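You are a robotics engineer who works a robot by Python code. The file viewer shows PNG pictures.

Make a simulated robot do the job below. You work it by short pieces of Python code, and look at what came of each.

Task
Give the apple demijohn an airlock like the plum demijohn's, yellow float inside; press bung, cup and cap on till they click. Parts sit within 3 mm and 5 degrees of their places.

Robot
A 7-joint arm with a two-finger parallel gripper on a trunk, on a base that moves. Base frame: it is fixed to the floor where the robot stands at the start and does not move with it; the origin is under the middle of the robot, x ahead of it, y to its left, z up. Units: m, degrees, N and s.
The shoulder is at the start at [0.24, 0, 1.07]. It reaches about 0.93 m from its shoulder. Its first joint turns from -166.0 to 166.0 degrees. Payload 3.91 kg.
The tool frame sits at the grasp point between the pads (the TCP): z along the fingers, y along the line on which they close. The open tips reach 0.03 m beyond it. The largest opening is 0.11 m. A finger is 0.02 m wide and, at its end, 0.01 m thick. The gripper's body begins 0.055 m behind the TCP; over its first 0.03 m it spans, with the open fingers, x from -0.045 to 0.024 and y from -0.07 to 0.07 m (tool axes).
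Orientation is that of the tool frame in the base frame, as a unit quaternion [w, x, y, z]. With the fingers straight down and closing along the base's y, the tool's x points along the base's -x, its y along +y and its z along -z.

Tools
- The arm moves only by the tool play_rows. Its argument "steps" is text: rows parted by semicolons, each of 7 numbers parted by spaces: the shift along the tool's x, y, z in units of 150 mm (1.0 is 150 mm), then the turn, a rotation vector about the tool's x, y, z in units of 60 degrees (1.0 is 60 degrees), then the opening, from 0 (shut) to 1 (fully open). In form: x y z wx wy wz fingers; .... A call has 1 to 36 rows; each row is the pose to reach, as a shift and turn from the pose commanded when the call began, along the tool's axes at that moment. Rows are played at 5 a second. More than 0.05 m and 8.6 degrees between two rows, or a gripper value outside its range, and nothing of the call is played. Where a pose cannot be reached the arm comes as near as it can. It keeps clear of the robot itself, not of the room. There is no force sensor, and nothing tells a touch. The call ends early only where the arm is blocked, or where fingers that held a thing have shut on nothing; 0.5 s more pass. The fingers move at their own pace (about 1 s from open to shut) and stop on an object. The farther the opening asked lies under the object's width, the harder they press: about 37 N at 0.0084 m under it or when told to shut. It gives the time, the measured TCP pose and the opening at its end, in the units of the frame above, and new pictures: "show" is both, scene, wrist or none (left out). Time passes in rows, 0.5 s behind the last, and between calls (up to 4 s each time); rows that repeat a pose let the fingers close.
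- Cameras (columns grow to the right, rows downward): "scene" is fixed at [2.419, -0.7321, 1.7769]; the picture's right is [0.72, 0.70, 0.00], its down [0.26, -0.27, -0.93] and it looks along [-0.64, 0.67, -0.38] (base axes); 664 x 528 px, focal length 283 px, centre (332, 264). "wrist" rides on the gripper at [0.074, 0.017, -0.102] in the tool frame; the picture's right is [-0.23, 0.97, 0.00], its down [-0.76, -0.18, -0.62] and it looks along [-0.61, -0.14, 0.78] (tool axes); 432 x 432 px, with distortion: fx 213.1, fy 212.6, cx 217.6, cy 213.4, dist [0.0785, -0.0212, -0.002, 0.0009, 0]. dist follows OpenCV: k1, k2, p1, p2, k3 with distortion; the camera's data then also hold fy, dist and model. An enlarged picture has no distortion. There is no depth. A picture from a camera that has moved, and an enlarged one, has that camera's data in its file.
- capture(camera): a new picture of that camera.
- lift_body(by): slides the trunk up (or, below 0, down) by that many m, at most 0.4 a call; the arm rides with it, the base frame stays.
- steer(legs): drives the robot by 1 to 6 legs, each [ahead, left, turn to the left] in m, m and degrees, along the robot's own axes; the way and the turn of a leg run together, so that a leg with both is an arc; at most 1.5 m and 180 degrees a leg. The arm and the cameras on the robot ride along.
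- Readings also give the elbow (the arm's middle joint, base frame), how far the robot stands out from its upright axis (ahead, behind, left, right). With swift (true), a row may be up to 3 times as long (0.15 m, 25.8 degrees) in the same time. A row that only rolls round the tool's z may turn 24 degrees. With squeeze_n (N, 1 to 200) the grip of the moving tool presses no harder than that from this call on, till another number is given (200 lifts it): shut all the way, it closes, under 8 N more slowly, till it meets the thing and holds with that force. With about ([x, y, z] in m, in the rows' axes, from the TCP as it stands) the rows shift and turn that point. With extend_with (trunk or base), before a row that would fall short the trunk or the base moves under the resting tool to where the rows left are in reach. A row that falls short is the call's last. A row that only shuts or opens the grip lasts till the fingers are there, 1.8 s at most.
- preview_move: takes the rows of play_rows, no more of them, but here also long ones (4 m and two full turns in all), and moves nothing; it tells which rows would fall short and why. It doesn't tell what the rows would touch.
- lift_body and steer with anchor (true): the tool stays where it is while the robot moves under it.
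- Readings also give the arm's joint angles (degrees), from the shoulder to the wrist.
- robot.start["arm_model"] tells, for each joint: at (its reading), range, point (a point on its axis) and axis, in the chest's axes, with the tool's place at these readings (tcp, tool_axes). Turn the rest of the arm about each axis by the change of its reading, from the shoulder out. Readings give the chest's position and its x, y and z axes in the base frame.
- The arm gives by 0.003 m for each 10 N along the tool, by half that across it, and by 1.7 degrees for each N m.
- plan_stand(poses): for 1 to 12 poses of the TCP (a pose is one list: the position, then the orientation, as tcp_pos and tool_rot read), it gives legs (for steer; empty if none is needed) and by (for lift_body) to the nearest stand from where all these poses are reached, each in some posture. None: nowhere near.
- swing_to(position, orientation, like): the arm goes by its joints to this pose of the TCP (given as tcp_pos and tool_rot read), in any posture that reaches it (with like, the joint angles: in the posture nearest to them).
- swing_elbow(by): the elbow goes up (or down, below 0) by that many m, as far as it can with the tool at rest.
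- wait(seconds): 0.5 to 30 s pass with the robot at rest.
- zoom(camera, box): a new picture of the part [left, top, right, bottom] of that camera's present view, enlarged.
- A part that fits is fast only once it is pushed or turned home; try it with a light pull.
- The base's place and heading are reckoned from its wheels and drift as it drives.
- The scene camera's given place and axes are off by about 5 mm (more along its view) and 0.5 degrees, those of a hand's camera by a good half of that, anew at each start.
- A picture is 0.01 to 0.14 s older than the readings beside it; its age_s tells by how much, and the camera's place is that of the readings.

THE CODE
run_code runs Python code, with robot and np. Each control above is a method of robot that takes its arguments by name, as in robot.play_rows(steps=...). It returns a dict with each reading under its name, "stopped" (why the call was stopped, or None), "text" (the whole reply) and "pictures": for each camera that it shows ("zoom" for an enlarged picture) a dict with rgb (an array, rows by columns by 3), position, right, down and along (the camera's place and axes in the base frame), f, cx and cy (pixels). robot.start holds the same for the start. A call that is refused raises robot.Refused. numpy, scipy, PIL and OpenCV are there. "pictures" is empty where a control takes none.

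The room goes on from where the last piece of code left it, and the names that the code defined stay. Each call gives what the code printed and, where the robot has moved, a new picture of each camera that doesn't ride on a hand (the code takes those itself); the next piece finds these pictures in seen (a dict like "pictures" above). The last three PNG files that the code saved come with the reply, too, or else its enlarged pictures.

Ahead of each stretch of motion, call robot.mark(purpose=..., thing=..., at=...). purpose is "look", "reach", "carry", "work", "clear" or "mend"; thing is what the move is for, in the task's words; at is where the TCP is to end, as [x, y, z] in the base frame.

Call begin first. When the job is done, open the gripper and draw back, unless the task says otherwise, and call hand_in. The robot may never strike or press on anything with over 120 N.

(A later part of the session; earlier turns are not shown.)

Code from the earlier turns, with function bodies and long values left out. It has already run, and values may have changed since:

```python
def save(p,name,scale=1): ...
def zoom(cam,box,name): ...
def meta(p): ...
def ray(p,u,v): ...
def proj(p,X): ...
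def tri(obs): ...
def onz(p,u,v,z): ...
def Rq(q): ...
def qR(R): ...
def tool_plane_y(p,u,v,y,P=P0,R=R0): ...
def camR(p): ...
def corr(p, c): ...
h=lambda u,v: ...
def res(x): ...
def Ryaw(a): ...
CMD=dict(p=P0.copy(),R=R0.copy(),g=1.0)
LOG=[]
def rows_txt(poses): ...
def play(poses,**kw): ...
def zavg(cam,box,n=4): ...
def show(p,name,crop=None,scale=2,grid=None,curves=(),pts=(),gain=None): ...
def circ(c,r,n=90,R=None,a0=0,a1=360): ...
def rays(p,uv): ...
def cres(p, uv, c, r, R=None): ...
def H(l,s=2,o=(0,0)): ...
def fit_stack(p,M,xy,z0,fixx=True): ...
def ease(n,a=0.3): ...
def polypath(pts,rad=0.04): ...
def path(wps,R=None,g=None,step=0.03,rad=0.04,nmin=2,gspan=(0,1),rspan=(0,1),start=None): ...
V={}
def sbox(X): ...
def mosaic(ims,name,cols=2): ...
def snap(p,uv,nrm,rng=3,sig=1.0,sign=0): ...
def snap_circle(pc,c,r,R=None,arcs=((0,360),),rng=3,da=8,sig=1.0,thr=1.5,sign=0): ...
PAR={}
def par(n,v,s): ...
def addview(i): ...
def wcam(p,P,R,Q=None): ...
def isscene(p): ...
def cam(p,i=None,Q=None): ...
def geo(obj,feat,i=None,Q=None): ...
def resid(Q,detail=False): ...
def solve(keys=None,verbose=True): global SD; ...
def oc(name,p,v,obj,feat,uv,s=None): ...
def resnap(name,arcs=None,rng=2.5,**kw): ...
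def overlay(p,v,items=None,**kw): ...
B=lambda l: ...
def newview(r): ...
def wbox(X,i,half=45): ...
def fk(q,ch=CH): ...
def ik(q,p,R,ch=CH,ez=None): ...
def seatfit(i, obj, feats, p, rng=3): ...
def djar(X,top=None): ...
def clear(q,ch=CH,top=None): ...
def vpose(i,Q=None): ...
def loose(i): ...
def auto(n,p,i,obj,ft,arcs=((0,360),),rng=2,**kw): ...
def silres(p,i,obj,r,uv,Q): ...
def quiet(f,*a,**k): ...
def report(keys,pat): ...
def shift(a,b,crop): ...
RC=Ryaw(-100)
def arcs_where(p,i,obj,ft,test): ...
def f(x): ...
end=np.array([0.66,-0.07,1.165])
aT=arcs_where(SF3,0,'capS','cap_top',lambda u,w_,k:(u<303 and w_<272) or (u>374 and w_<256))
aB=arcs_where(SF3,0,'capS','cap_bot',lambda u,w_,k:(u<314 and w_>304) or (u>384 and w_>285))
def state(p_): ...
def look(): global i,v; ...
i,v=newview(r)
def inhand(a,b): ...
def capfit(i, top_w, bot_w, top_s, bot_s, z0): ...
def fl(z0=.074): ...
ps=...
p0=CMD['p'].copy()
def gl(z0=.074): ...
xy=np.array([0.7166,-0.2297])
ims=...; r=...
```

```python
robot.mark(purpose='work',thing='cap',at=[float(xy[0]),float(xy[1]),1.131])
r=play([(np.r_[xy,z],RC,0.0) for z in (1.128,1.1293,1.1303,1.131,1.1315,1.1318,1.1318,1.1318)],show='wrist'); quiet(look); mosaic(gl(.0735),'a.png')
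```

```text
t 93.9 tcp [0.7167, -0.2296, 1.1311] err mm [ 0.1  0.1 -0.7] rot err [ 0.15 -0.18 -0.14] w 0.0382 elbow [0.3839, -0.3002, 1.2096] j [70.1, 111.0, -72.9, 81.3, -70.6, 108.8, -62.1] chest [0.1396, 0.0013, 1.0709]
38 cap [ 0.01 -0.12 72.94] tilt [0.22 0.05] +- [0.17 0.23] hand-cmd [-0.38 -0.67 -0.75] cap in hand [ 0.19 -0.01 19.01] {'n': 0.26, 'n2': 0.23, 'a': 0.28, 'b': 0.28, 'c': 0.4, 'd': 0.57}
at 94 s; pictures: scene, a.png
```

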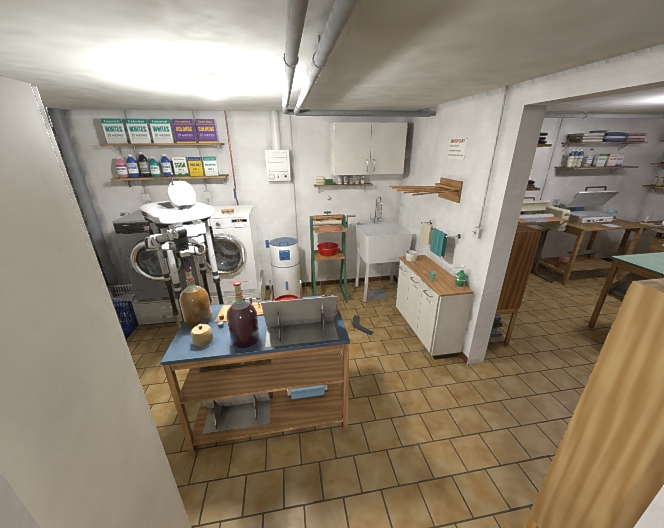

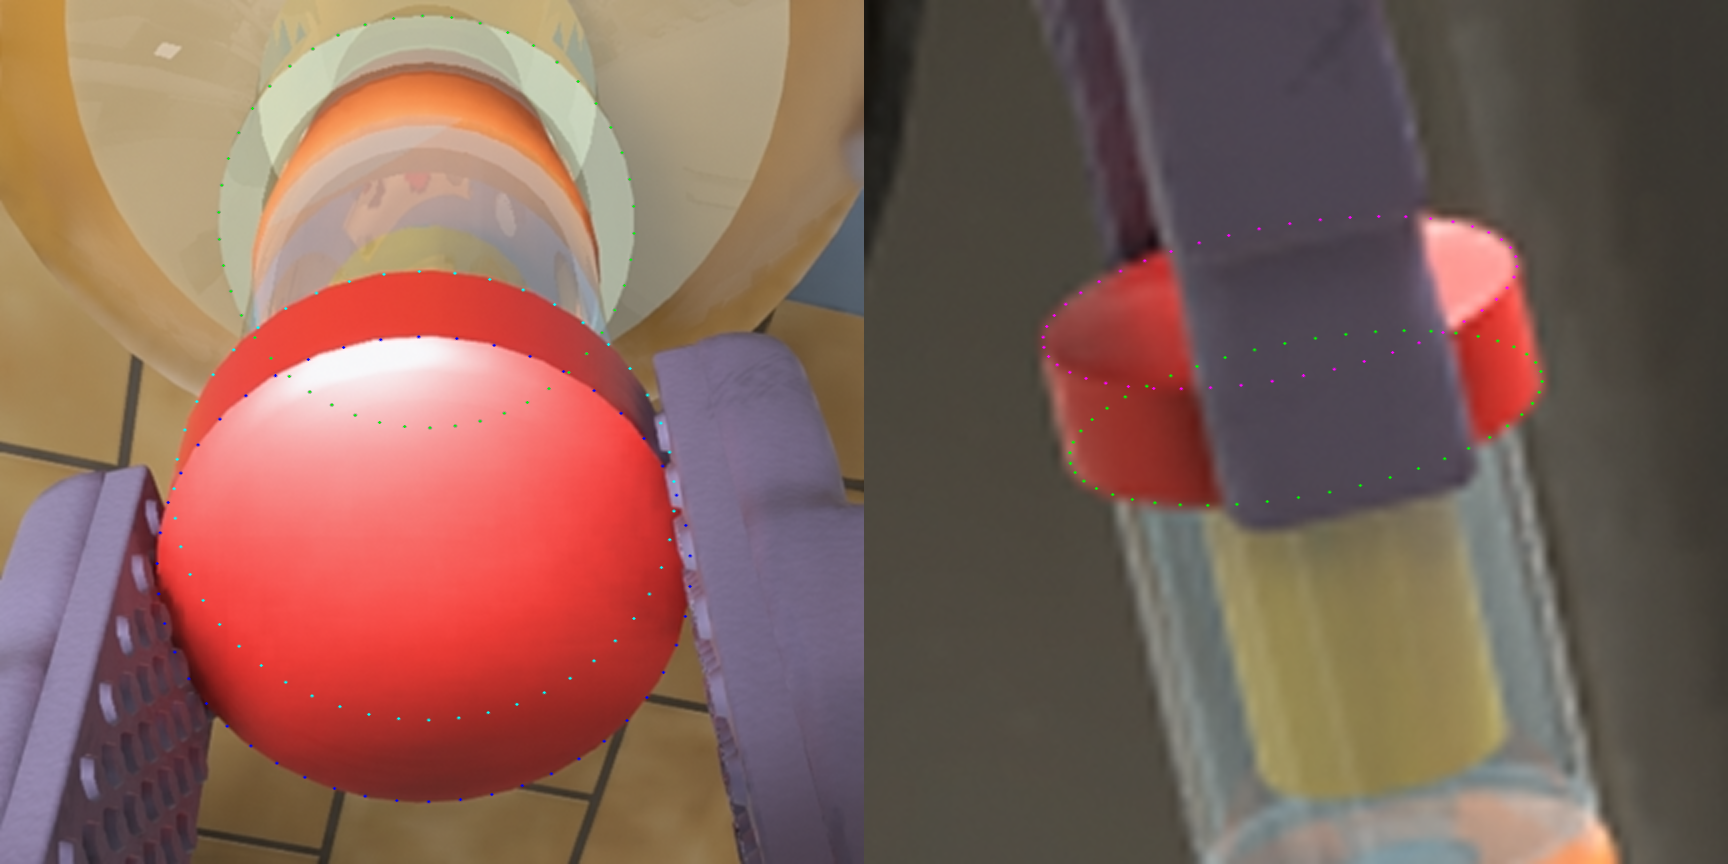

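```python
robot.mark(purpose='clear',thing='cap',at=[float(a) for a in end])
r=play([(CMD['p'],RC,0.65)],squeeze_n=200,show='wrist'); look(); mosaic(gl(.0735),'a.png')
print('hand shift px',shift(V[i-1]['S'],v['S'],(165,50,250,105)))
```

```text
t 94.9 tcp [0.7167, -0.2296, 1.1311] err mm [ 0.1  0.1 -0.7] rot err [ 0.15 -0.18 -0.14] w 0.0716 elbow [0.3839, -0.3002, 1.2096] j [70.1, 111.0, -72.9, 81.3, -70.6, 108.8, -62.1] chest [0.1396, 0.0013, 1.0709]
cap (array([-0.02, -0.22, 72.9 ]), 0.49, 32) float [ 0.42  0.06 64.93]
39 cap [-0.01 -0.08 72.92] tilt [ 0.14 -0.01] +- [0.17 0.23] hand-cmd [-0.39 -0.69 -0.72] cap in hand [ 0.24 -0.03 19.07] {'n': 0.25, 'n2': 0.23, 'a': 0.3, 'b': 0.24, 'c': 0.41, 'd': 0.62}
hand shift px (array([ 0.01, -0.07]), 1.0)
at 95 s; pictures: scene, a.png
```

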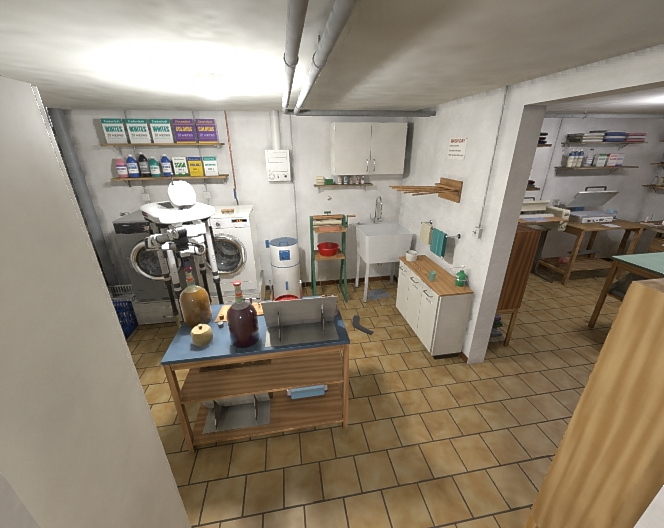

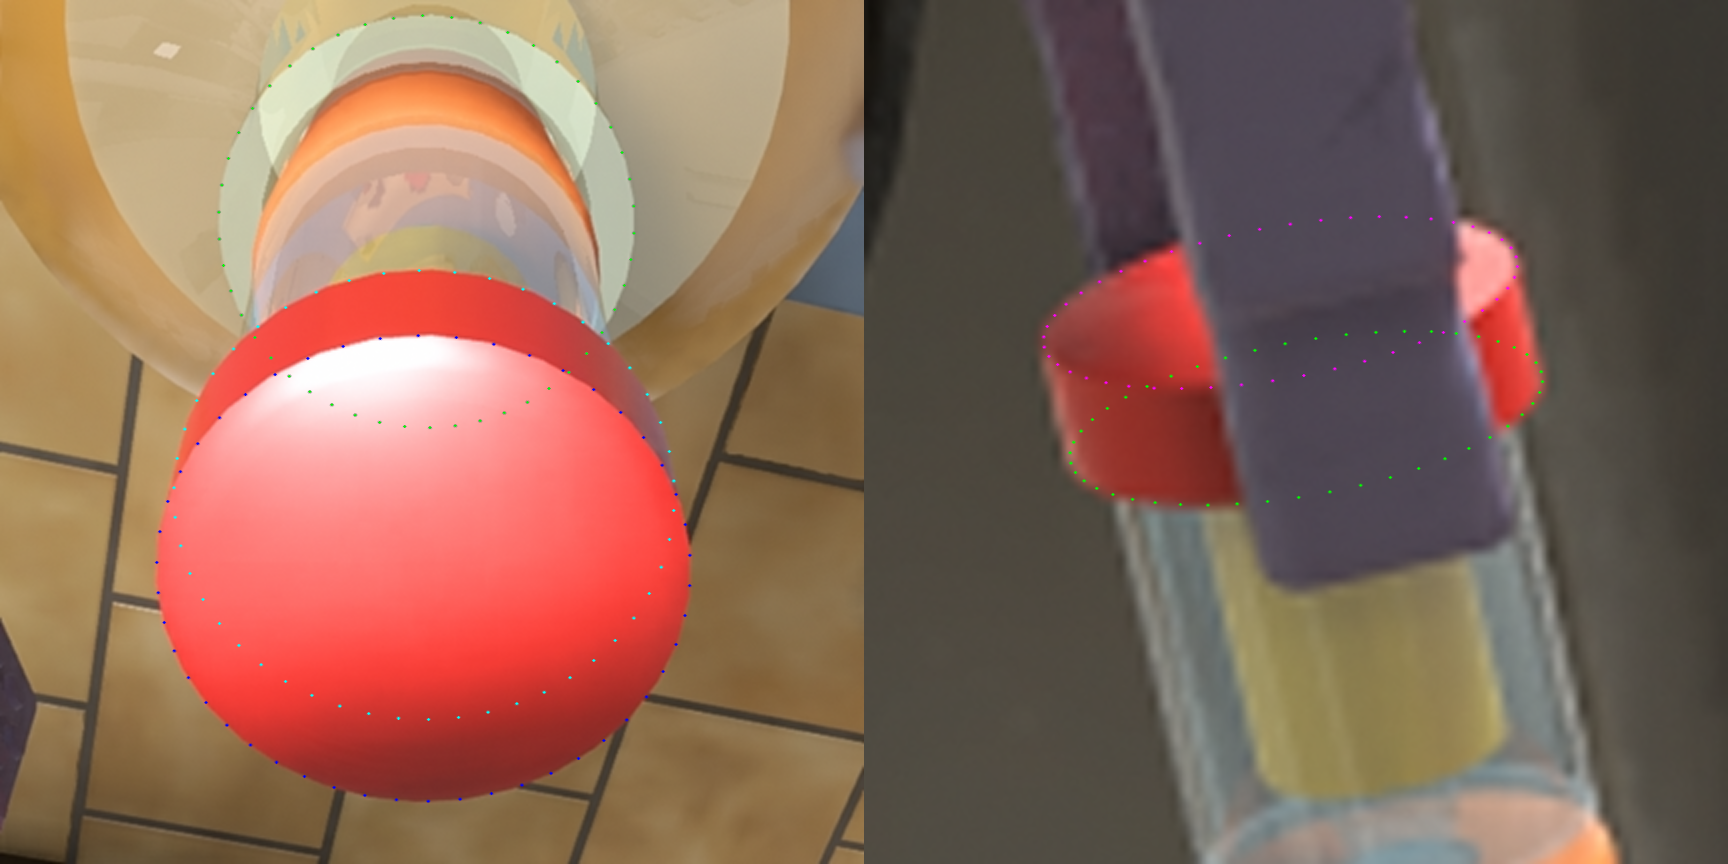

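```python
p0=CMD['p'].copy()
robot.mark(purpose='work',thing='cap',at=[float(a) for a in p0+[0,0,.003]])
r=play([(p0,RC,0.0)],squeeze_n=1.0)
if r['width']>0.0395: r=play([(p0,RC,0.0)]*3)
r=play([(p0+[0,0,z],RC,0.0) for z in (0,0,.0002,.0005,.0005)],show='wrist'); quiet(look); gl(.0735)
assert r['width']<0.0395
for z in (.001,.0015,.002,.003):
    if PAR['capX'][2]-PAR['neck'][2]>.0732: break
    r=play([(p0+[0,0,z],RC,0.0)]*3,show='wrist'); quiet(look); ims=gl(.0735)
mosaic(gl(.0735),'a.png')
```

```text
t 97.7 tcp [0.7167, -0.2296, 1.1313] err mm [ 0.1  0.1 -0.5] rot err [ 0.15 -0.18 -0.14] w 0.0384 elbow [0.3839, -0.3002, 1.2096] j [70.1, 111.0, -72.9, 81.3, -70.6, 108.8, -62.1] chest [0.1396, 0.0013, 1.0709]
t 100.2 tcp [0.7181, -0.2296, 1.134] err mm [1.5 0.1 1.7] rot err [ 0.24 -0.1  -0.14] w 0.0388 elbow [0.3841, -0.3012, 1.2088] j [69.9, 111.2, -72.9, 80.9, -70.5, 109.1, -62.2] chest [0.1396, 0.0013, 1.0709]
few points d
40 cap [ 0.34 -0.11 75.48] tilt [0.27 0.28] +- [0.16 0.22] hand-cmd [-0.06 -0.78  1.28] cap in hand [ 0.3   0.02 19.  ] {'n': 0.3, 'n2': 0.24, 'a': 0.33, 'b': 0.24, 'c': 0.28, 'd': 0.49}
few points d
40 cap [ 0.34 -0.11 75.48] tilt [0.27 0.28] +- [0.16 0.22] hand-cmd [-0.05 -0.78  1.28] cap in hand [ 0.3   0.02 19.  ] {'n': 0.3, 'n2': 0.24, 'a': 0.33, 'b': 0.24, 'c': 0.28, 'd': 0.49}
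at 100 s; pictures: scene, a.png
```

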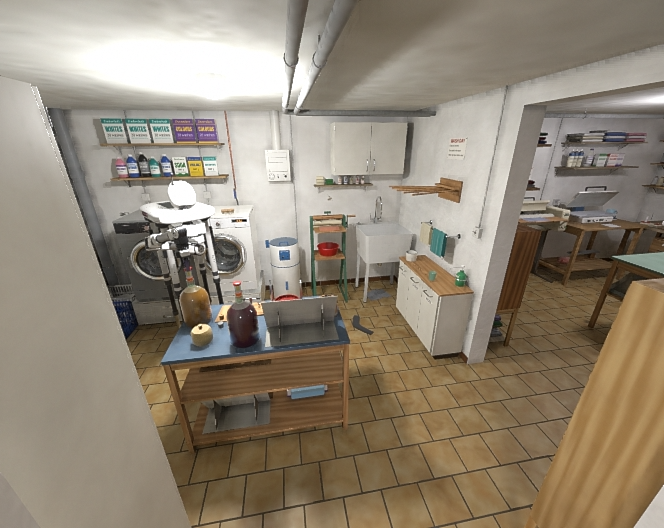

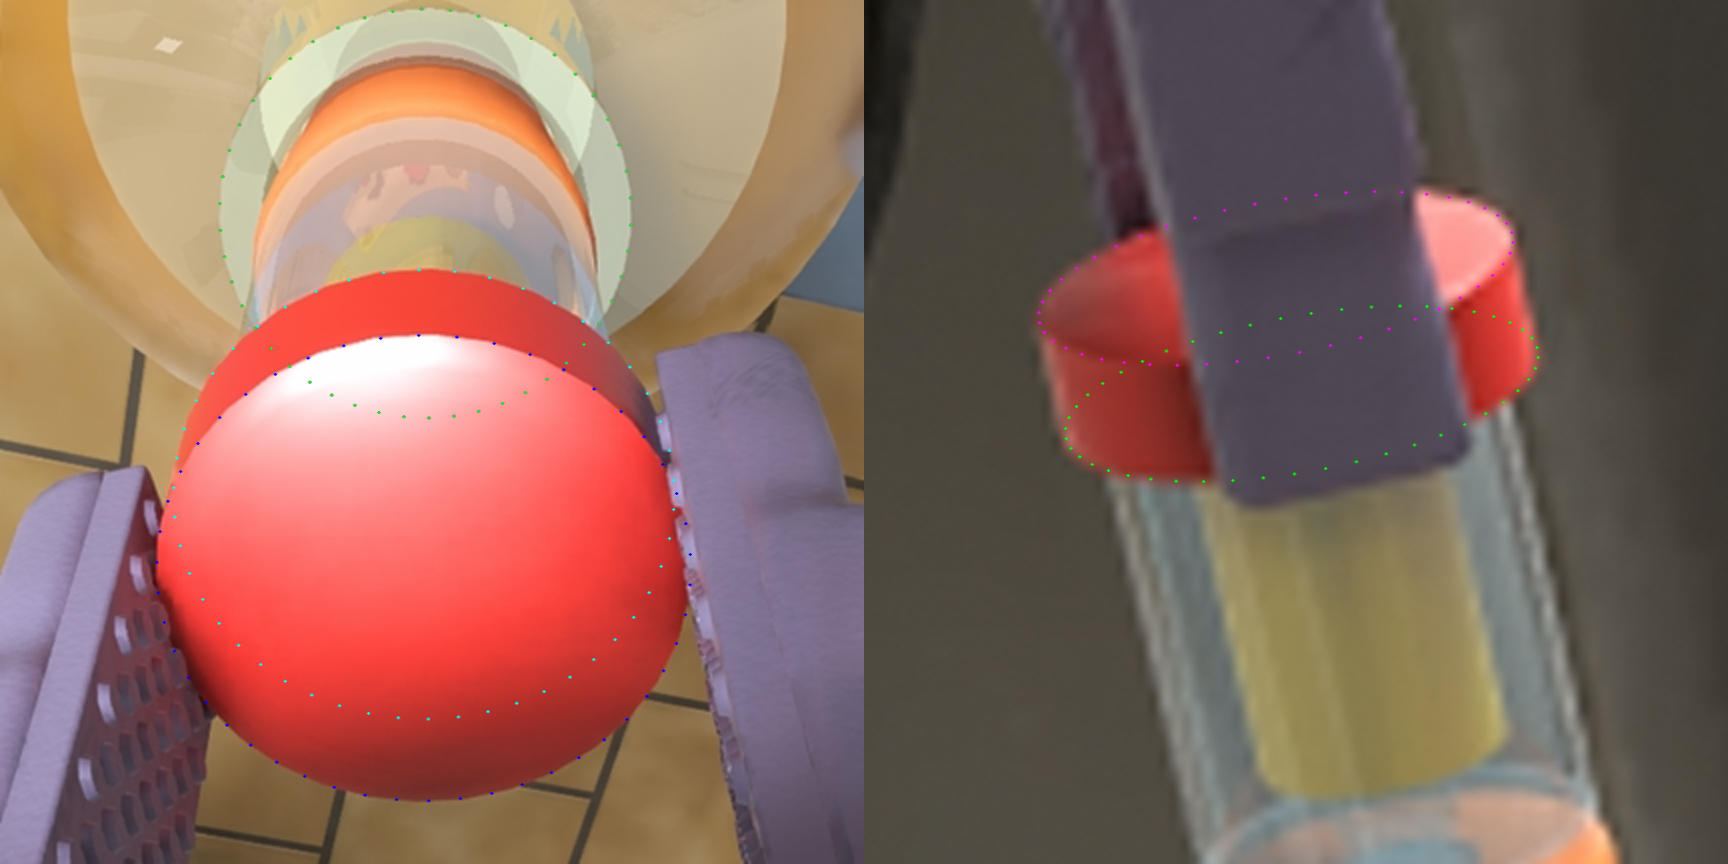

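```python
robot.mark(purpose='mend',thing='cap',at=[float(xy[0]),float(xy[1]),1.131])
r=play([(np.r_[xy,z],RC,0.0) for z in (1.137,1.143,1.150,1.157,1.161,1.161,1.157,1.151,1.146,1.141,1.137,1.134,1.1315,1.1295,1.128,1.1265,1.1255,1.1255)],squeeze_n=25,show='wrist'); quiet(look); gl(.0735)
assert PAR['capX'][2]-PAR['neck'][2]<.0734
zn_=vpose(i)[0][2]; print('hand z',zn_)
r=play([(np.r_[xy,z],RC,0.0) for z in (1.127,1.1285,zn_-.001,zn_-.0002)],show='wrist'); quiet(look); gl(.0735)
r=play([(CMD['p'],RC,0.0)]*3,squeeze_n=1.0,show='wrist'); quiet(look); mosaic(gl(.0735),'a.png')
```

```text
t 103.9 tcp [0.7166, -0.2305, 1.1312] err mm [ 0.  -0.8  5.7] rot err [-0.04 -0.48 -0.3 ] w 0.0381 elbow [0.3868, -0.3019, 1.2092] j [70.1, 110.8, -72.8, 81.5, -70.8, 108.6, -62.0] chest [0.1391, 0.0013, 1.0711]
41 cap [-0.11  0.02 72.91] tilt [ 0.12 -0.09] +- [0.17 0.22] hand-cmd [-0.63 -0.6   5.53] cap in hand [ 0.3   0.01 19.02] {'n': 0.25, 'n2': 0.25, 'a': 0.44, 'b': 0.23, 'c': 0.34, 'd': 0.59}
hand z 1.1310268016274692
t 105.4 tcp [0.7168, -0.2307, 1.1313] err mm [ 0.2 -1.   0.5] rot err [ 0.13 -0.34 -0.23] w 0.0381 elbow [0.3857, -0.2987, 1.2087] j [70.1, 110.9, -72.9, 81.4, -70.7, 108.8, -62.1] chest [0.1395, 0.0013, 1.0709]
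42 cap [ 0.03 -0.11 72.92] tilt [0.22 0.09] +- [0.17 0.23] hand-cmd [-0.42 -0.76  0.19] cap in hand [ 0.3   0.01 19.  ] {'n': 0.26, 'n2': 0.26, 'a': 0.31, 'b': 0.25, 'c': 0.42, 'd': 0.55}
t 106.5 tcp [0.7169, -0.2304, 1.1312] err mm [ 0.3 -0.7  0.4] rot err [-0.09 -0.07 -0.23] w 0.0389 elbow [0.3839, -0.3032, 1.2065] j [70.0, 111.0, -73.0, 81.4, -70.8, 108.8, -62.0] chest [0.1395, 0.0013, 1.0709]
43 cap [ 0.15 -0.01 72.94] tilt [0.1  0.08] +- [0.17 0.23] hand-cmd [-0.22 -0.56  0.18] cap in hand [ 0.28 -0.01 18.97] {'n': 0.23, 'n2': 0.23, 'a': 0.3, 'b': 0.25, 'c': 0.41, 'd': 0.55}
at 107 s; pictures: scene, a.png
```

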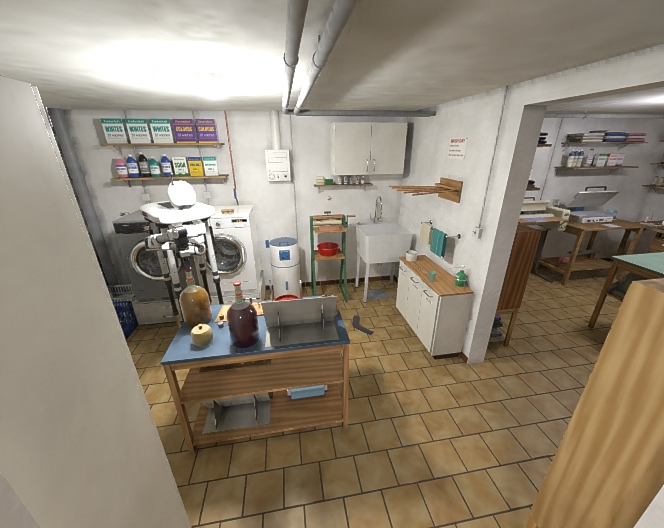

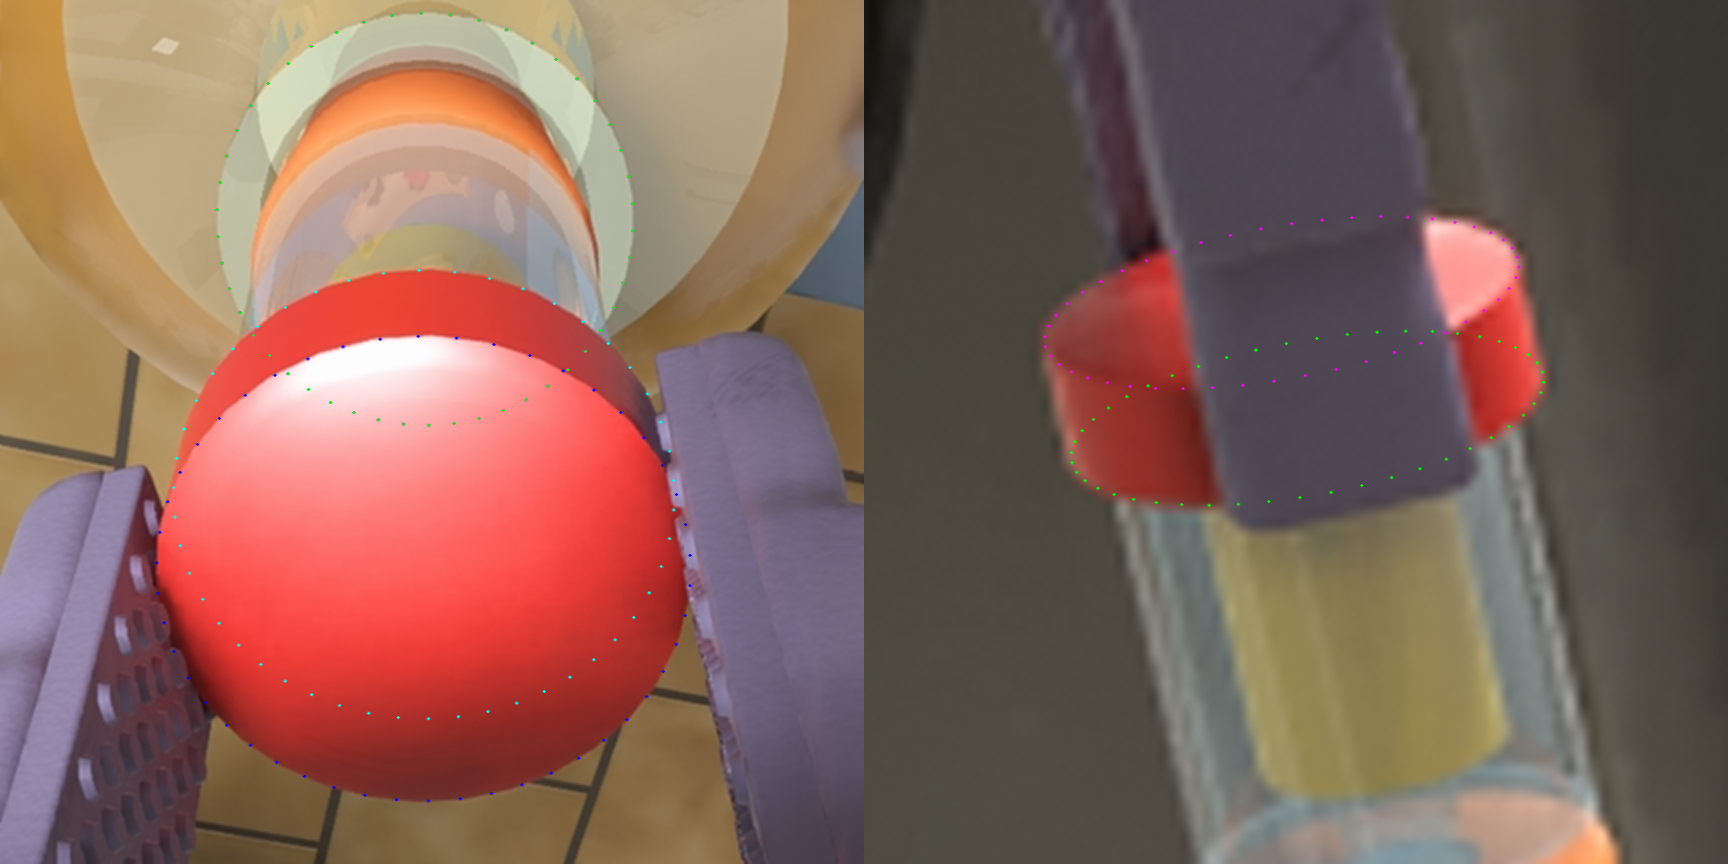

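```python
p0=CMD['p'].copy()
robot.mark(purpose='work',thing='cap',at=[float(a) for a in p0+[0,0,.004]])
r=play([(p0+[0,0,z],RC,0.0) for z in (.001,.002,.003,.004,.004)],show='wrist'); quiet(look); mosaic(gl(.0745),'a.png')
print('float',seatfit(0,'floatS',[('float_bot',[(-100,65)])],v['S'],rng=5))
```

```text
t 107.7 tcp [0.7171, -0.2304, 1.1345] err mm [ 0.5 -0.7 -0.3] rot err [-0.09 -0.07 -0.23] w 0.0389 elbow [0.3882, -0.3004, 1.2094] j [69.8, 111.3, -72.9, 80.9, -70.7, 109.2, -62.2] chest [0.1396, 0.0013, 1.0709]
few points c
few points d
44 cap [ 0.27  0.13 76.65] tilt [0.15 0.09] +- [0.16 0.23] hand-cmd [-0.1  -0.47 -0.13] cap in hand [ 0.34 -0.02 18.94] {'n': 0.31, 'n2': 0.17, 'a': 0.32, 'b': 0.23, 'c': 0.54, 'd': 0.47}
float (array([ 0.42,  0.12, 64.88]), 0.28, 19)
at 108 s; pictures: scene, a.png
```

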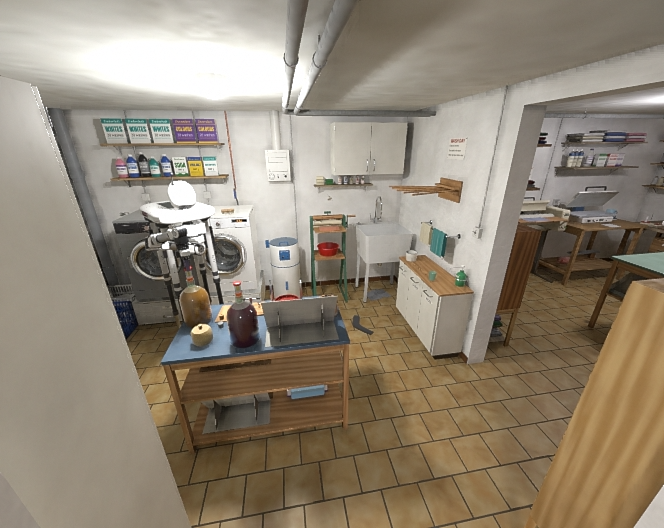

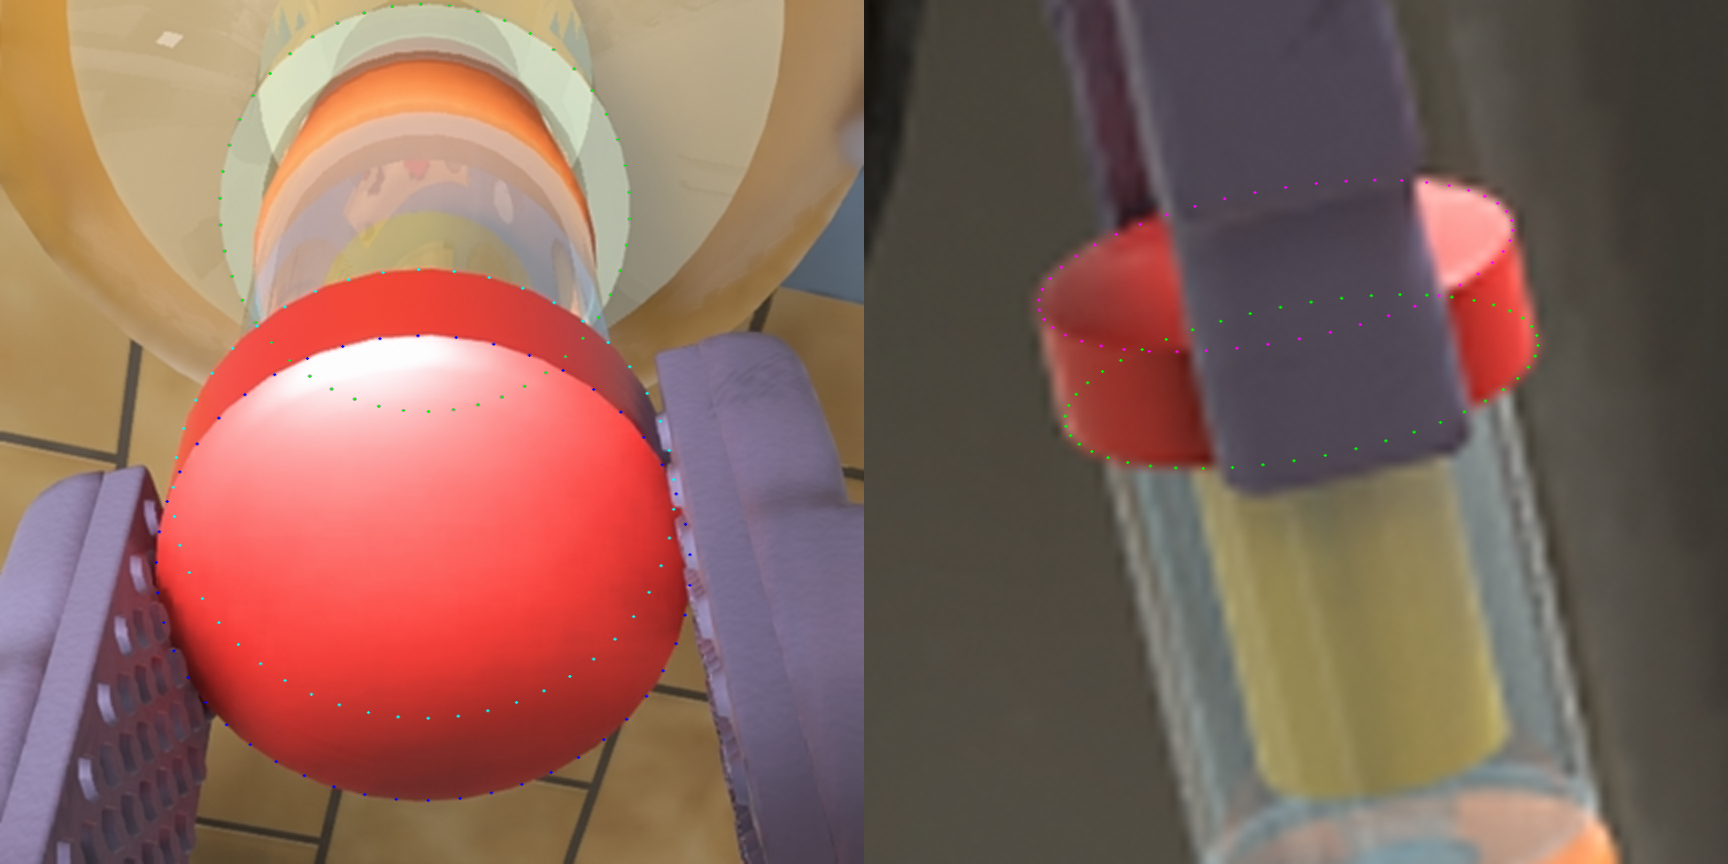

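```python
robot.mark(purpose='mend',thing='cap',at=[float(xy[0]),float(xy[1]),1.131])
r=play([(np.r_[xy,z],RC,0.0) for z in (1.137,1.143,1.150,1.157,1.161,1.157,1.151,1.146,1.141,1.137,1.134,1.131,1.128)],squeeze_n=200)
r=play([(np.r_[xy+[dx,0],z],RC,0.0) for dx,z in ((.0002,1.125),(.0004,1.122),(.0006,1.119),(.0007,1.117),(.0008,1.116),(.0008,1.116),(.0008,1.116),(.0008,1.116))],show='wrist'); print(r['text']); quiet(look); mosaic(gl(.0735),'a.png')
print('float',seatfit(0,'floatS',[('float_bot',[(-100,65)])],v['S'],rng=5))
```

```text
t 110.5 tcp [0.7166, -0.2297, 1.1334] err mm [0.  0.  5.4] rot err [-0.26 -0.22 -0.23] w 0.038 elbow [0.3862, -0.2991, 1.2114] j [70.2, 111.5, -73.6, 81.4, -70.3, 108.3, -62.2] chest [0.1396, -0.0008, 1.0713]
t 112.2 tcp [0.7158, -0.2299, 1.1322] err mm [-1.6 -0.2 16.2] rot err [-0.38 -0.62 -0.3 ] w 0.038 elbow [0.3827, -0.302, 1.2097] j [70.2, 111.3, -73.6, 81.8, -70.7, 107.9, -62.1] chest [0.1385, 0.0011, 1.0709]
time: 112.2
tcp_pos: [0.7158, -0.2299, 1.1322]
tool_rot: [0.006, 0.768, 0.641, 0.002]
width: 0.038
joint angles: [70.2, 111.3, -73.6, 81.8, -70.7, 107.9, -62.1]
elbow: [0.3827, -0.302, 1.2097]
joints allow a turn about the tool's z of: [90.0, -110.0]
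trunk travel left (down, up): [-0.585, 0.097]
robot x, y, heading: [-0.0001, -0.0019, -0.1]
stands out: [0.775, 0.34, 0.34, 0.37]
chest position: [0.1385, 0.0011, 1.0709]
chest axes: [[1.0, 0.0, 0.0024], [0.0, 1.0, -0.0005], [-0.0024, 0.0005, 1.0]]
45 cap [-0.15  0.25 72.93] tilt [-0.12 -0.18] +- [0.17 0.22] hand-cmd [-1.52 -0.22 14.92] cap in hand [ 0.31  0.01 18.89] {'n': 0.21, 'n2': 0.23, 'a': 0.46, 'b': 0.25, 'c': 0.38, 'd': 0.6}
float (array([ 0.42,  0.23, 64.95]), 0.3, 20)
at 112 s; pictures: scene, a.png
```

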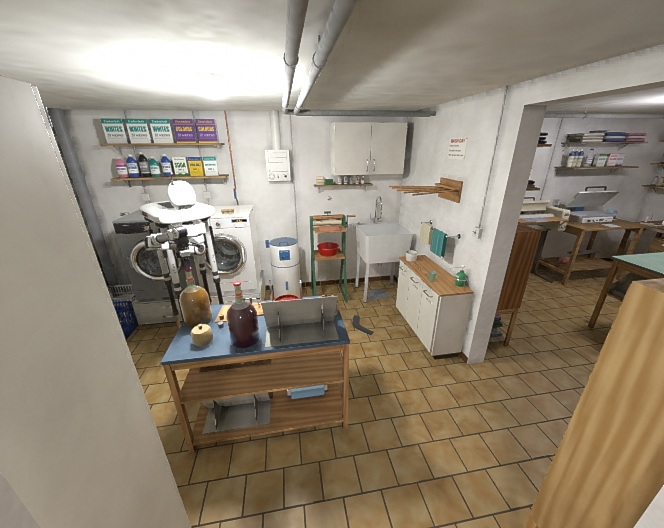

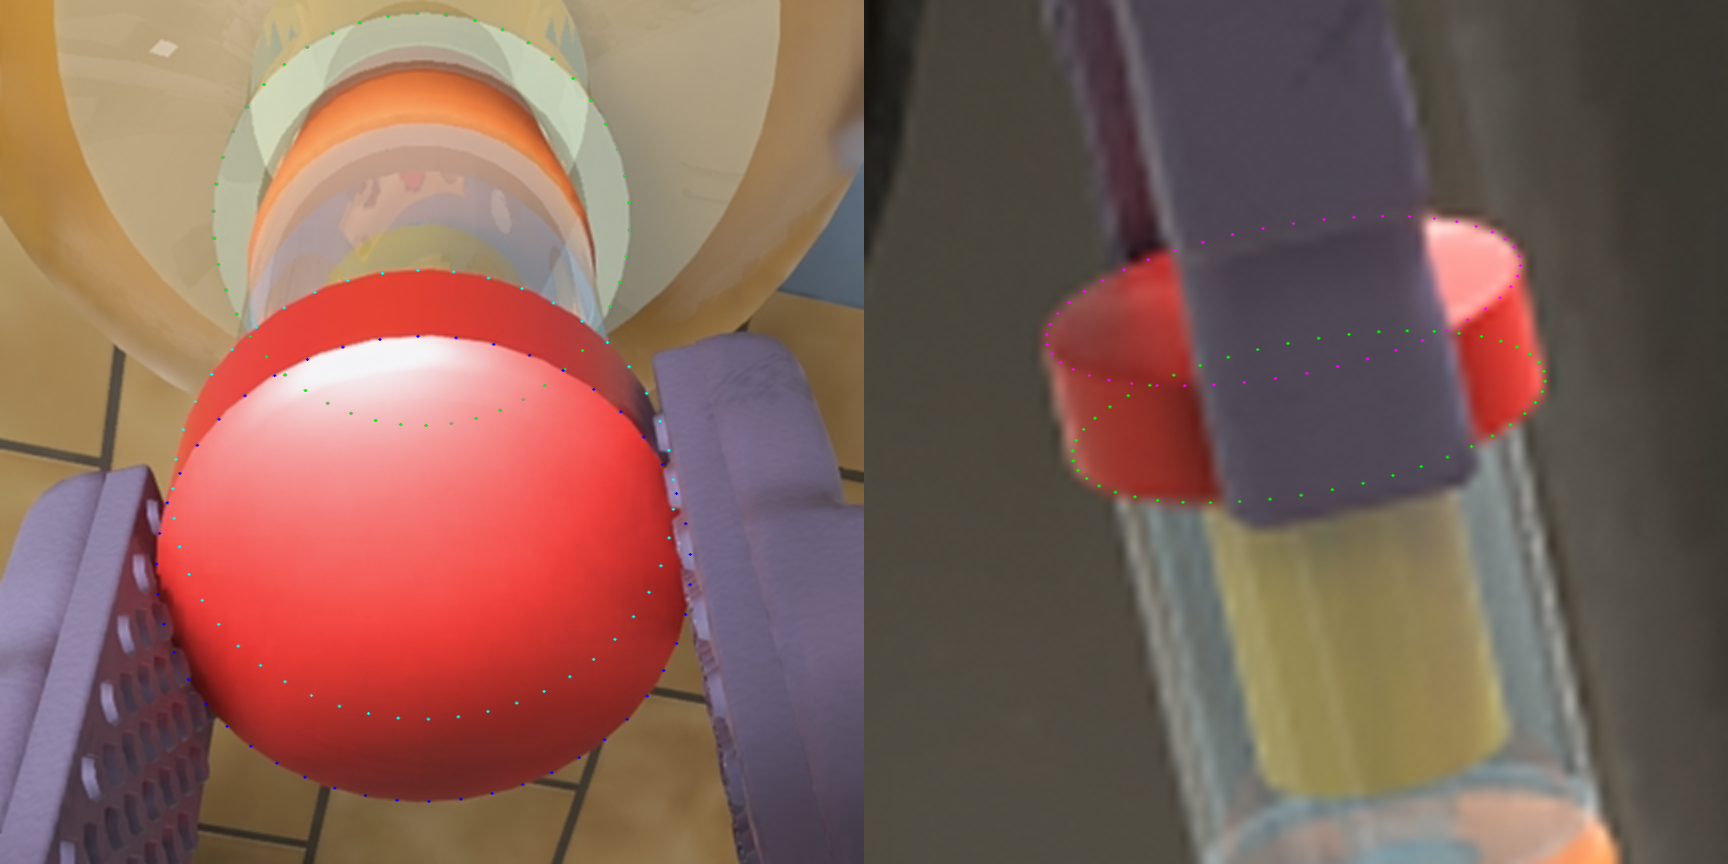

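```python
for c,rr in LOG:
    print(rr['time'],'cmd z %.4f'%c['p'][2],'g',round(c['g'],2),'err %.1f'%((rr['tcp_pos'][2]-c['p'][2])*1e3),'w',rr['width'],rr['chest axes'][0][1:],rr['chest axes'][1][2],rr['chest position'])
save(V[45]['A'],'a.png')
```

```text
4.7 cmd z 0.9100 g 0.5 err -1.1 w 0.0552 [0.0, 0.0] 0.0 [0.1398, 0.0006, 1.0708]
7.2 cmd z 0.7971 g 0.2 err -0.1 w 0.0338 [0.0, 0.0] 0.0 [0.1398, 0.0006, 1.0708]
10.9 cmd z 1.1180 g 0.2 err 0.6 w 0.0338 [0.0, 0.0] 0.0 [0.1401, -0.0002, 1.0708]
13.2 cmd z 1.0630 g 0.2 err 8.8 w 0.0338 [0.0, 0.0015] -0.0005 [0.139, -0.0001, 1.0716]
14.0 cmd z 1.0739 g 0.2 err -2.1 w 0.0338 [-0.0001, -0.0001] 0.0001 [0.1407, -0.0008, 1.0696]
15.8 cmd z 1.1080 g 0.5 err 0.6 w 0.0549 [0.0, -0.0001] -0.0001 [0.1408, -0.0006, 1.0698]
20.0 cmd z 0.8415 g 0.2 err -0.4 w 0.0327 [0.0, 0.0] 0.0 [0.1404, 0.0, 1.0694]
23.9 cmd z 1.1620 g 0.2 err 1.0 w 0.0327 [0.0, -0.0001] 0.0 [0.1405, 0.0, 1.0691]
26.4 cmd z 1.1072 g 0.2 err 8.7 w 0.0327 [-0.0001, 0.0013] -0.0003 [0.1389, 0.0003, 1.0685]
27.2 cmd z 1.1180 g 0.2 err -2.1 w 0.0327 [0.0001, -0.0003] 0.0001 [0.1405, -0.0001, 1.0691]
28.0 cmd z 1.1180 g 0.5 err -0.1 w 0.0548 [0.0, -0.0001] 0.0 [0.1404, -0.0001, 1.0696]
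33.0 cmd z 0.8089 g 0.14 err -0.4 w 0.0205 [0.0, 0.0] 0.0 [0.1403, -0.0001, 1.0691]
37.2 cmd z 1.1860 g 0.14 err 0.1 w 0.0205 [0.0, 0.0001] 0.0 [0.1402, -0.0001, 1.0691]
38.9 cmd z 1.1408 g 0.14 err 0.1 w 0.0205 [0.0, 0.0] 0.0 [0.1403, -0.0001, 1.0691]
39.9 cmd z 1.1408 g 0.52 err 0.1 w 0.0574 [0.0, 0.0] 0.0 [0.1403, -0.0001, 1.0691]
41.3 cmd z 1.1500 g 0.52 err 1.2 w 0.0574 [0.0, 0.0] 0.0 [0.1403, -0.0001, 1.0691]
45.1 cmd z 0.7797 g 0.26 err 0.2 w 0.0382 [0.0, 0.0] 0.0 [0.1398, -0.0001, 1.0706]
49.3 cmd z 1.1650 g 0.26 err 0.0 w 0.0384 [0.0, 0.0] 0.0 [0.1398, -0.0001, 1.0705]
51.5 cmd z 1.1230 g 0.26 err 9.0 w 0.0384 [0.0, 0.0014] -0.0004 [0.1386, -0.0002, 1.0704]
52.2 cmd z 1.1336 g 0.26 err -1.6 w 0.0384 [0.0, -0.0001] 0.0 [0.1399, 0.0002, 1.0704]
55.2 cmd z 1.1650 g 0.65 err -0.2 w 0.071 [0.0, -0.0001] 0.0 [0.1399, 0.0002, 1.0708]
58.3 cmd z 1.1331 g 0.26 err 0.0 w 0.0384 [0.0, 0.0] 0.0 [0.1398, 0.0002, 1.0708]
59.5 cmd z 1.1341 g 0.26 err -0.9 w 0.0384 [0.0, -0.0003] 0.0001 [0.14, 0.0002, 1.0707]
60.2 cmd z 1.1305 g 0.26 err 2.5 w 0.0384 [0.0, 0.0003] -0.0001 [0.1396, 0.0003, 1.0709]
61.1 cmd z 1.1215 g 0.26 err 9.2 w 0.0384 [-0.0001, 0.0013] -0.0003 [0.1392, -0.0003, 1.07]
63.0 cmd z 1.1329 g 0.26 err 0.1 w 0.0384 [0.0, 0.0] 0.0 [0.1394, 0.0007, 1.0694]
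65.0 cmd z 1.1520 g 0.26 err -0.6 w 0.0384 [0.0, 0.0] 0.0 [0.1394, 0.0007, 1.0694]
68.3 cmd z 1.1315 g 0.26 err 0.7 w 0.0384 [0.0001, 0.0001] -0.0002 [0.1393, 0.0009, 1.0692]
69.2 cmd z 1.1315 g 0.65 err 0.8 w 0.071 [0.0, 0.0] 0.0 [0.1394, 0.0007, 1.0694]
72.0 cmd z 1.1315 g 0.0 err 0.5 w 0.0385 [0.0, 0.0] 0.0 [0.1394, 0.0007, 1.0694]
73.4 cmd z 1.1355 g 0.0 err -0.1 w 0.0386 [0.0, 0.0] 0.0 [0.1394, 0.0007, 1.0694]
76.5 cmd z 1.1315 g 0.0 err 1.1 w 0.0386 [0.0, 0.0002] -0.0001 [0.1393, 0.0008, 1.0695]
77.9 cmd z 1.1250 g 0.0 err 1.8 w 0.0386 [0.0, 0.0003] -0.0001 [0.1392, 0.0008, 1.0694]
82.3 cmd z 1.1340 g 0.12 err 10.9 w 0.0135 [0.0, 0.0017] -0.0005 [0.1389, -0.0004, 1.0702]
83.0 cmd z 1.1395 g 0.12 err 5.5 w 0.0135 [0.0, 0.001] -0.0003 [0.1394, -0.0005, 1.0697]
85.0 cmd z 1.1330 g 0.41 err -0.7 w 0.0455 [0.0, 0.0] 0.0 [0.1403, 0.0003, 1.0698]
86.7 cmd z 1.1330 g 0.0 err -0.5 w 0.0384 [0.0, 0.0] 0.0 [0.1403, 0.0003, 1.0698]
87.9 cmd z 1.1360 g 0.0 err 0.2 w 0.0386 [0.0, 0.0] 0.0 [0.1403, 0.0003, 1.0698]
91.0 cmd z 1.1295 g 0.0 err 2.7 w 0.0382 [0.0, 0.0005] -0.0002 [0.1399, 0.0004, 1.07]
91.5 cmd z 1.1280 g 0.0 err 4.1 w 0.0382 [0.0, 0.0006] -0.0002 [0.1398, 0.0005, 1.0699]
92.2 cmd z 1.1265 g 0.0 err 4.5 w 0.0382 [0.0, 0.0008] -0.0003 [0.1394, 0.0004, 1.0713]
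93.9 cmd z 1.1318 g 0.0 err -0.7 w 0.0382 [0.0, 0.0] 0.0 [0.1396, 0.0013, 1.0709]
94.9 cmd z 1.1318 g 0.65 err -0.7 w 0.0716 [0.0, 0.0] 0.0 [0.1396, 0.0013, 1.0709]
97.7 cmd z 1.1318 g 0.0 err -0.5 w 0.0384 [0.0, 0.0] 0.0 [0.1396, 0.0013, 1.0709]
100.2 cmd z 1.1323 g 0.0 err 1.7 w 0.0388 [0.0, 0.0] 0.0 [0.1396, 0.0013, 1.0709]
103.9 cmd z 1.1255 g 0.0 err 5.7 w 0.0381 [-0.0001, 0.0007] -0.0001 [0.1391, 0.0013, 1.0711]
105.4 cmd z 1.1308 g 0.0 err 0.5 w 0.0381 [0.0, 0.0001] -0.0001 [0.1395, 0.0013, 1.0709]
106.5 cmd z 1.1308 g 0.0 err 0.4 w 0.0389 [0.0, 0.0002] 0.0 [0.1395, 0.0013, 1.0709]
107.7 cmd z 1.1348 g 0.0 err -0.3 w 0.0389 [0.0, -0.0001] 0.0 [0.1396, 0.0013, 1.0709]
110.5 cmd z 1.1280 g 0.0 err 5.4 w 0.038 [0.0, 0.0007] -0.0001 [0.1396, -0.0008, 1.0713]
112.2 cmd z 1.1160 g 0.0 err 16.2 w 0.038 [0.0, 0.0024] -0.0005 [0.1385, 0.0011, 1.0709]
at 112 s; pictures: a.png
```

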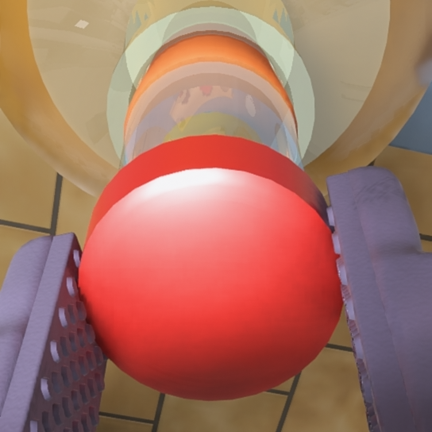

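```python
def load(): print('   chest tilt',r['chest axes'][0][2],r['chest axes'][1][2])
zn_=vpose(i)[0][2]; print(zn_)
r=play([(np.r_[xy+[dx,0],z],RC,0.0) for dx,z in ((.0006,1.120),(.0004,1.124),(.0002,1.127),(.0001,1.129),(0,zn_-.001),(0,zn_-.0003))]); load()
r=play([(CMD['p'],RC,0.0)]*3,squeeze_n=1.0,show='wrist'); load(); quiet(look); gl(.0735)
assert r['width']>0.0386 and PAR['capX'][2]-PAR['neck'][2]<.0734
p0=CMD['p'].copy()
robot.mark(purpose='work',thing='cap',at=[float(a) for a in p0+[0,0,.004]])
r=play([(p0+[0,0,z],RC,0.0) for z in (.0008,.0014,.0014)],show='wrist'); load(); quiet(look); ims=gl(.0735)
if PAR['capX'][2]-PAR['neck'][2]<.0732:
    r=play([(p0+[0,0,z],RC,0.0) for z in (.0022,.003,.004,.004)],show='wrist'); load(); quiet(look); ims=gl(.0745)
mosaic(ims,'a.png')
```

```text
1.13091714564527
t 113.5 tcp [0.7163, -0.2302, 1.1322] err mm [-0.3 -0.5  1.6] rot err [-0.01 -0.16 -0.14] w 0.038 elbow [0.3848, -0.3032, 1.2095] j [70.2, 111.5, -73.5, 81.5, -70.3, 108.3, -62.2] chest [0.1402, 0.0004, 1.0696]
   chest tilt 0.0 -0.0001
t 114.6 tcp [0.717, -0.2302, 1.132] err mm [ 0.4 -0.5  1.4] rot err [ 0.07 -0.09  0.02] w 0.0385 elbow [0.3859, -0.2978, 1.2118] j [70.1, 111.4, -73.5, 81.2, -70.2, 108.4, -62.5] chest [0.1401, 0.0003, 1.0698]
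   chest tilt 0.0001 0.0
46 cap [ 0.29 -0.2  72.92] tilt [0.24 0.21] +- [0.17 0.23] hand-cmd [-0.1  -0.86  0.32] cap in hand [ 0.32  0.   18.91] {'n': 0.33, 'n2': 0.28, 'a': 0.33, 'b': 0.25, 'c': 0.43, 'd': 0.57}
Traceback (most recent call last):
  File "code65", line 6, in <module>
    assert r['width']>0.0386 and PAR['capX'][2]-PAR['neck'][2]<.0734
           ^^^^^^^^^^^^^^^^^^^^^^^^^^^^^^^^^^^^^^^^^^^^^^^^^^^^^^^^^
AssertionError
at 115 s; pictures: scene, 561_zoom.png, 562_zoom.png, 563_zoom.png
```

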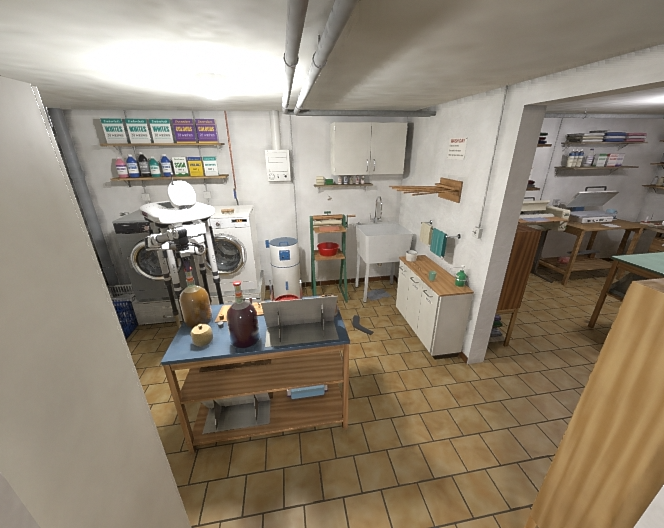

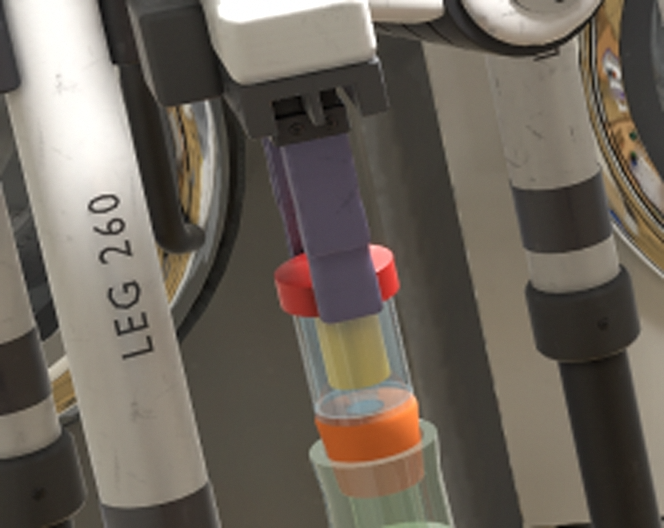

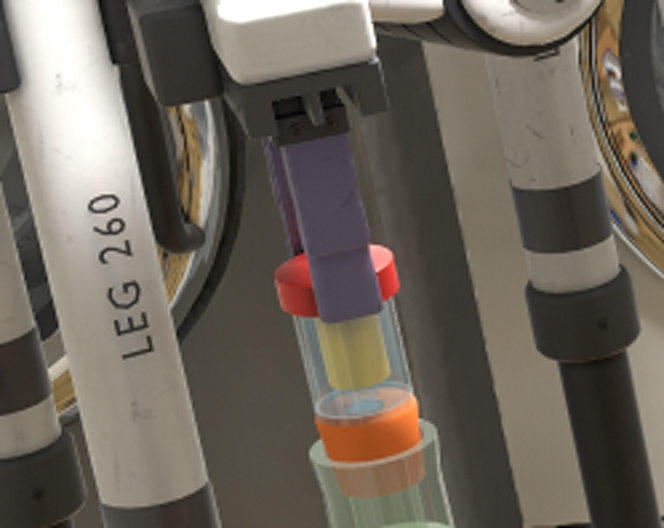

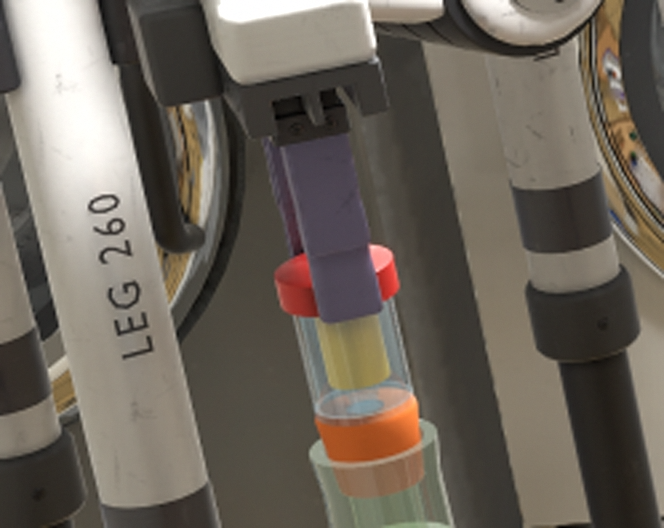

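```python
def gap(k): return round(float(shift(V[42]['A'],V[k]['A'],(345,185,400,260))[0][0]-shift(V[42]['A'],V[k]['A'],(15,260,70,400))[0][0]),2)
print({k:gap(k) for k in (21,28,30,33,34,40,43,44,45,46)})
p0=CMD['p'].copy()
robot.mark(purpose='work',thing='cap',at=[float(a) for a in p0+[0,0,.004]])
r=play([(p0+[0,0,z],RC,0.0) for z in (.0008,.0015,.0015)],show='wrist'); load(); quiet(look); ims=gl(.0735)
if PAR['capX'][2]-PAR['neck'][2]<.0732:
    r=play([(p0+[0,0,z],RC,0.0) for z in (.0022,.003,.004,.004)],show='wrist'); load(); quiet(look); ims=gl(.0745)
mosaic(ims,'a.png')
```

```text
{21: -1.35, 28: 1.86, 30: 1.92, 33: 1.65, 34: 1.83, 40: 1.84, 43: 1.68, 44: 1.73, 45: -1.19, 46: 1.75}
t 115.3 tcp [0.7171, -0.2302, 1.132] err mm [ 0.5 -0.5 -0.1] rot err [ 0.07 -0.09 -0.14] w 0.0385 elbow [0.3859, -0.2978, 1.2118] j [70.1, 111.4, -73.5, 81.2, -70.1, 108.4, -62.4] chest [0.1404, 0.0003, 1.0696]
   chest tilt -0.0002 0.0
47 cap [ 0.32 -0.23 72.93] tilt [0.24 0.24] +- [0.17 0.22] hand-cmd [-0.07 -0.89 -1.17] cap in hand [ 0.33  0.   18.91] {'n': 0.46, 'n2': 0.24, 'a': 0.34, 'b': 0.24, 'c': 0.41, 'd': 0.53}
t 116.5 tcp [0.7162, -0.2307, 1.1358] err mm [-0.4 -1.   1.2] rot err [ 0.07 -0.09 -0.14] w 0.0385 elbow [0.3865, -0.2984, 1.2121] j [70.0, 111.7, -73.4, 80.9, -70.0, 108.7, -62.5] chest [0.1402, 0.0003, 1.0698]
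   chest tilt 0.0001 0.0
48 cap [ 0.11  0.07 76.11] tilt [0.17 0.15] +- [0.17 0.22] hand-cmd [-0.26 -0.55 -0.03] cap in hand [ 0.28 -0.01 19.38] {'n': 0.29, 'n2': 0.26, 'a': 0.31, 'b': 0.26, 'c': 0.35, 'd': 0.55}
at 117 s; pictures: scene, a.png
```

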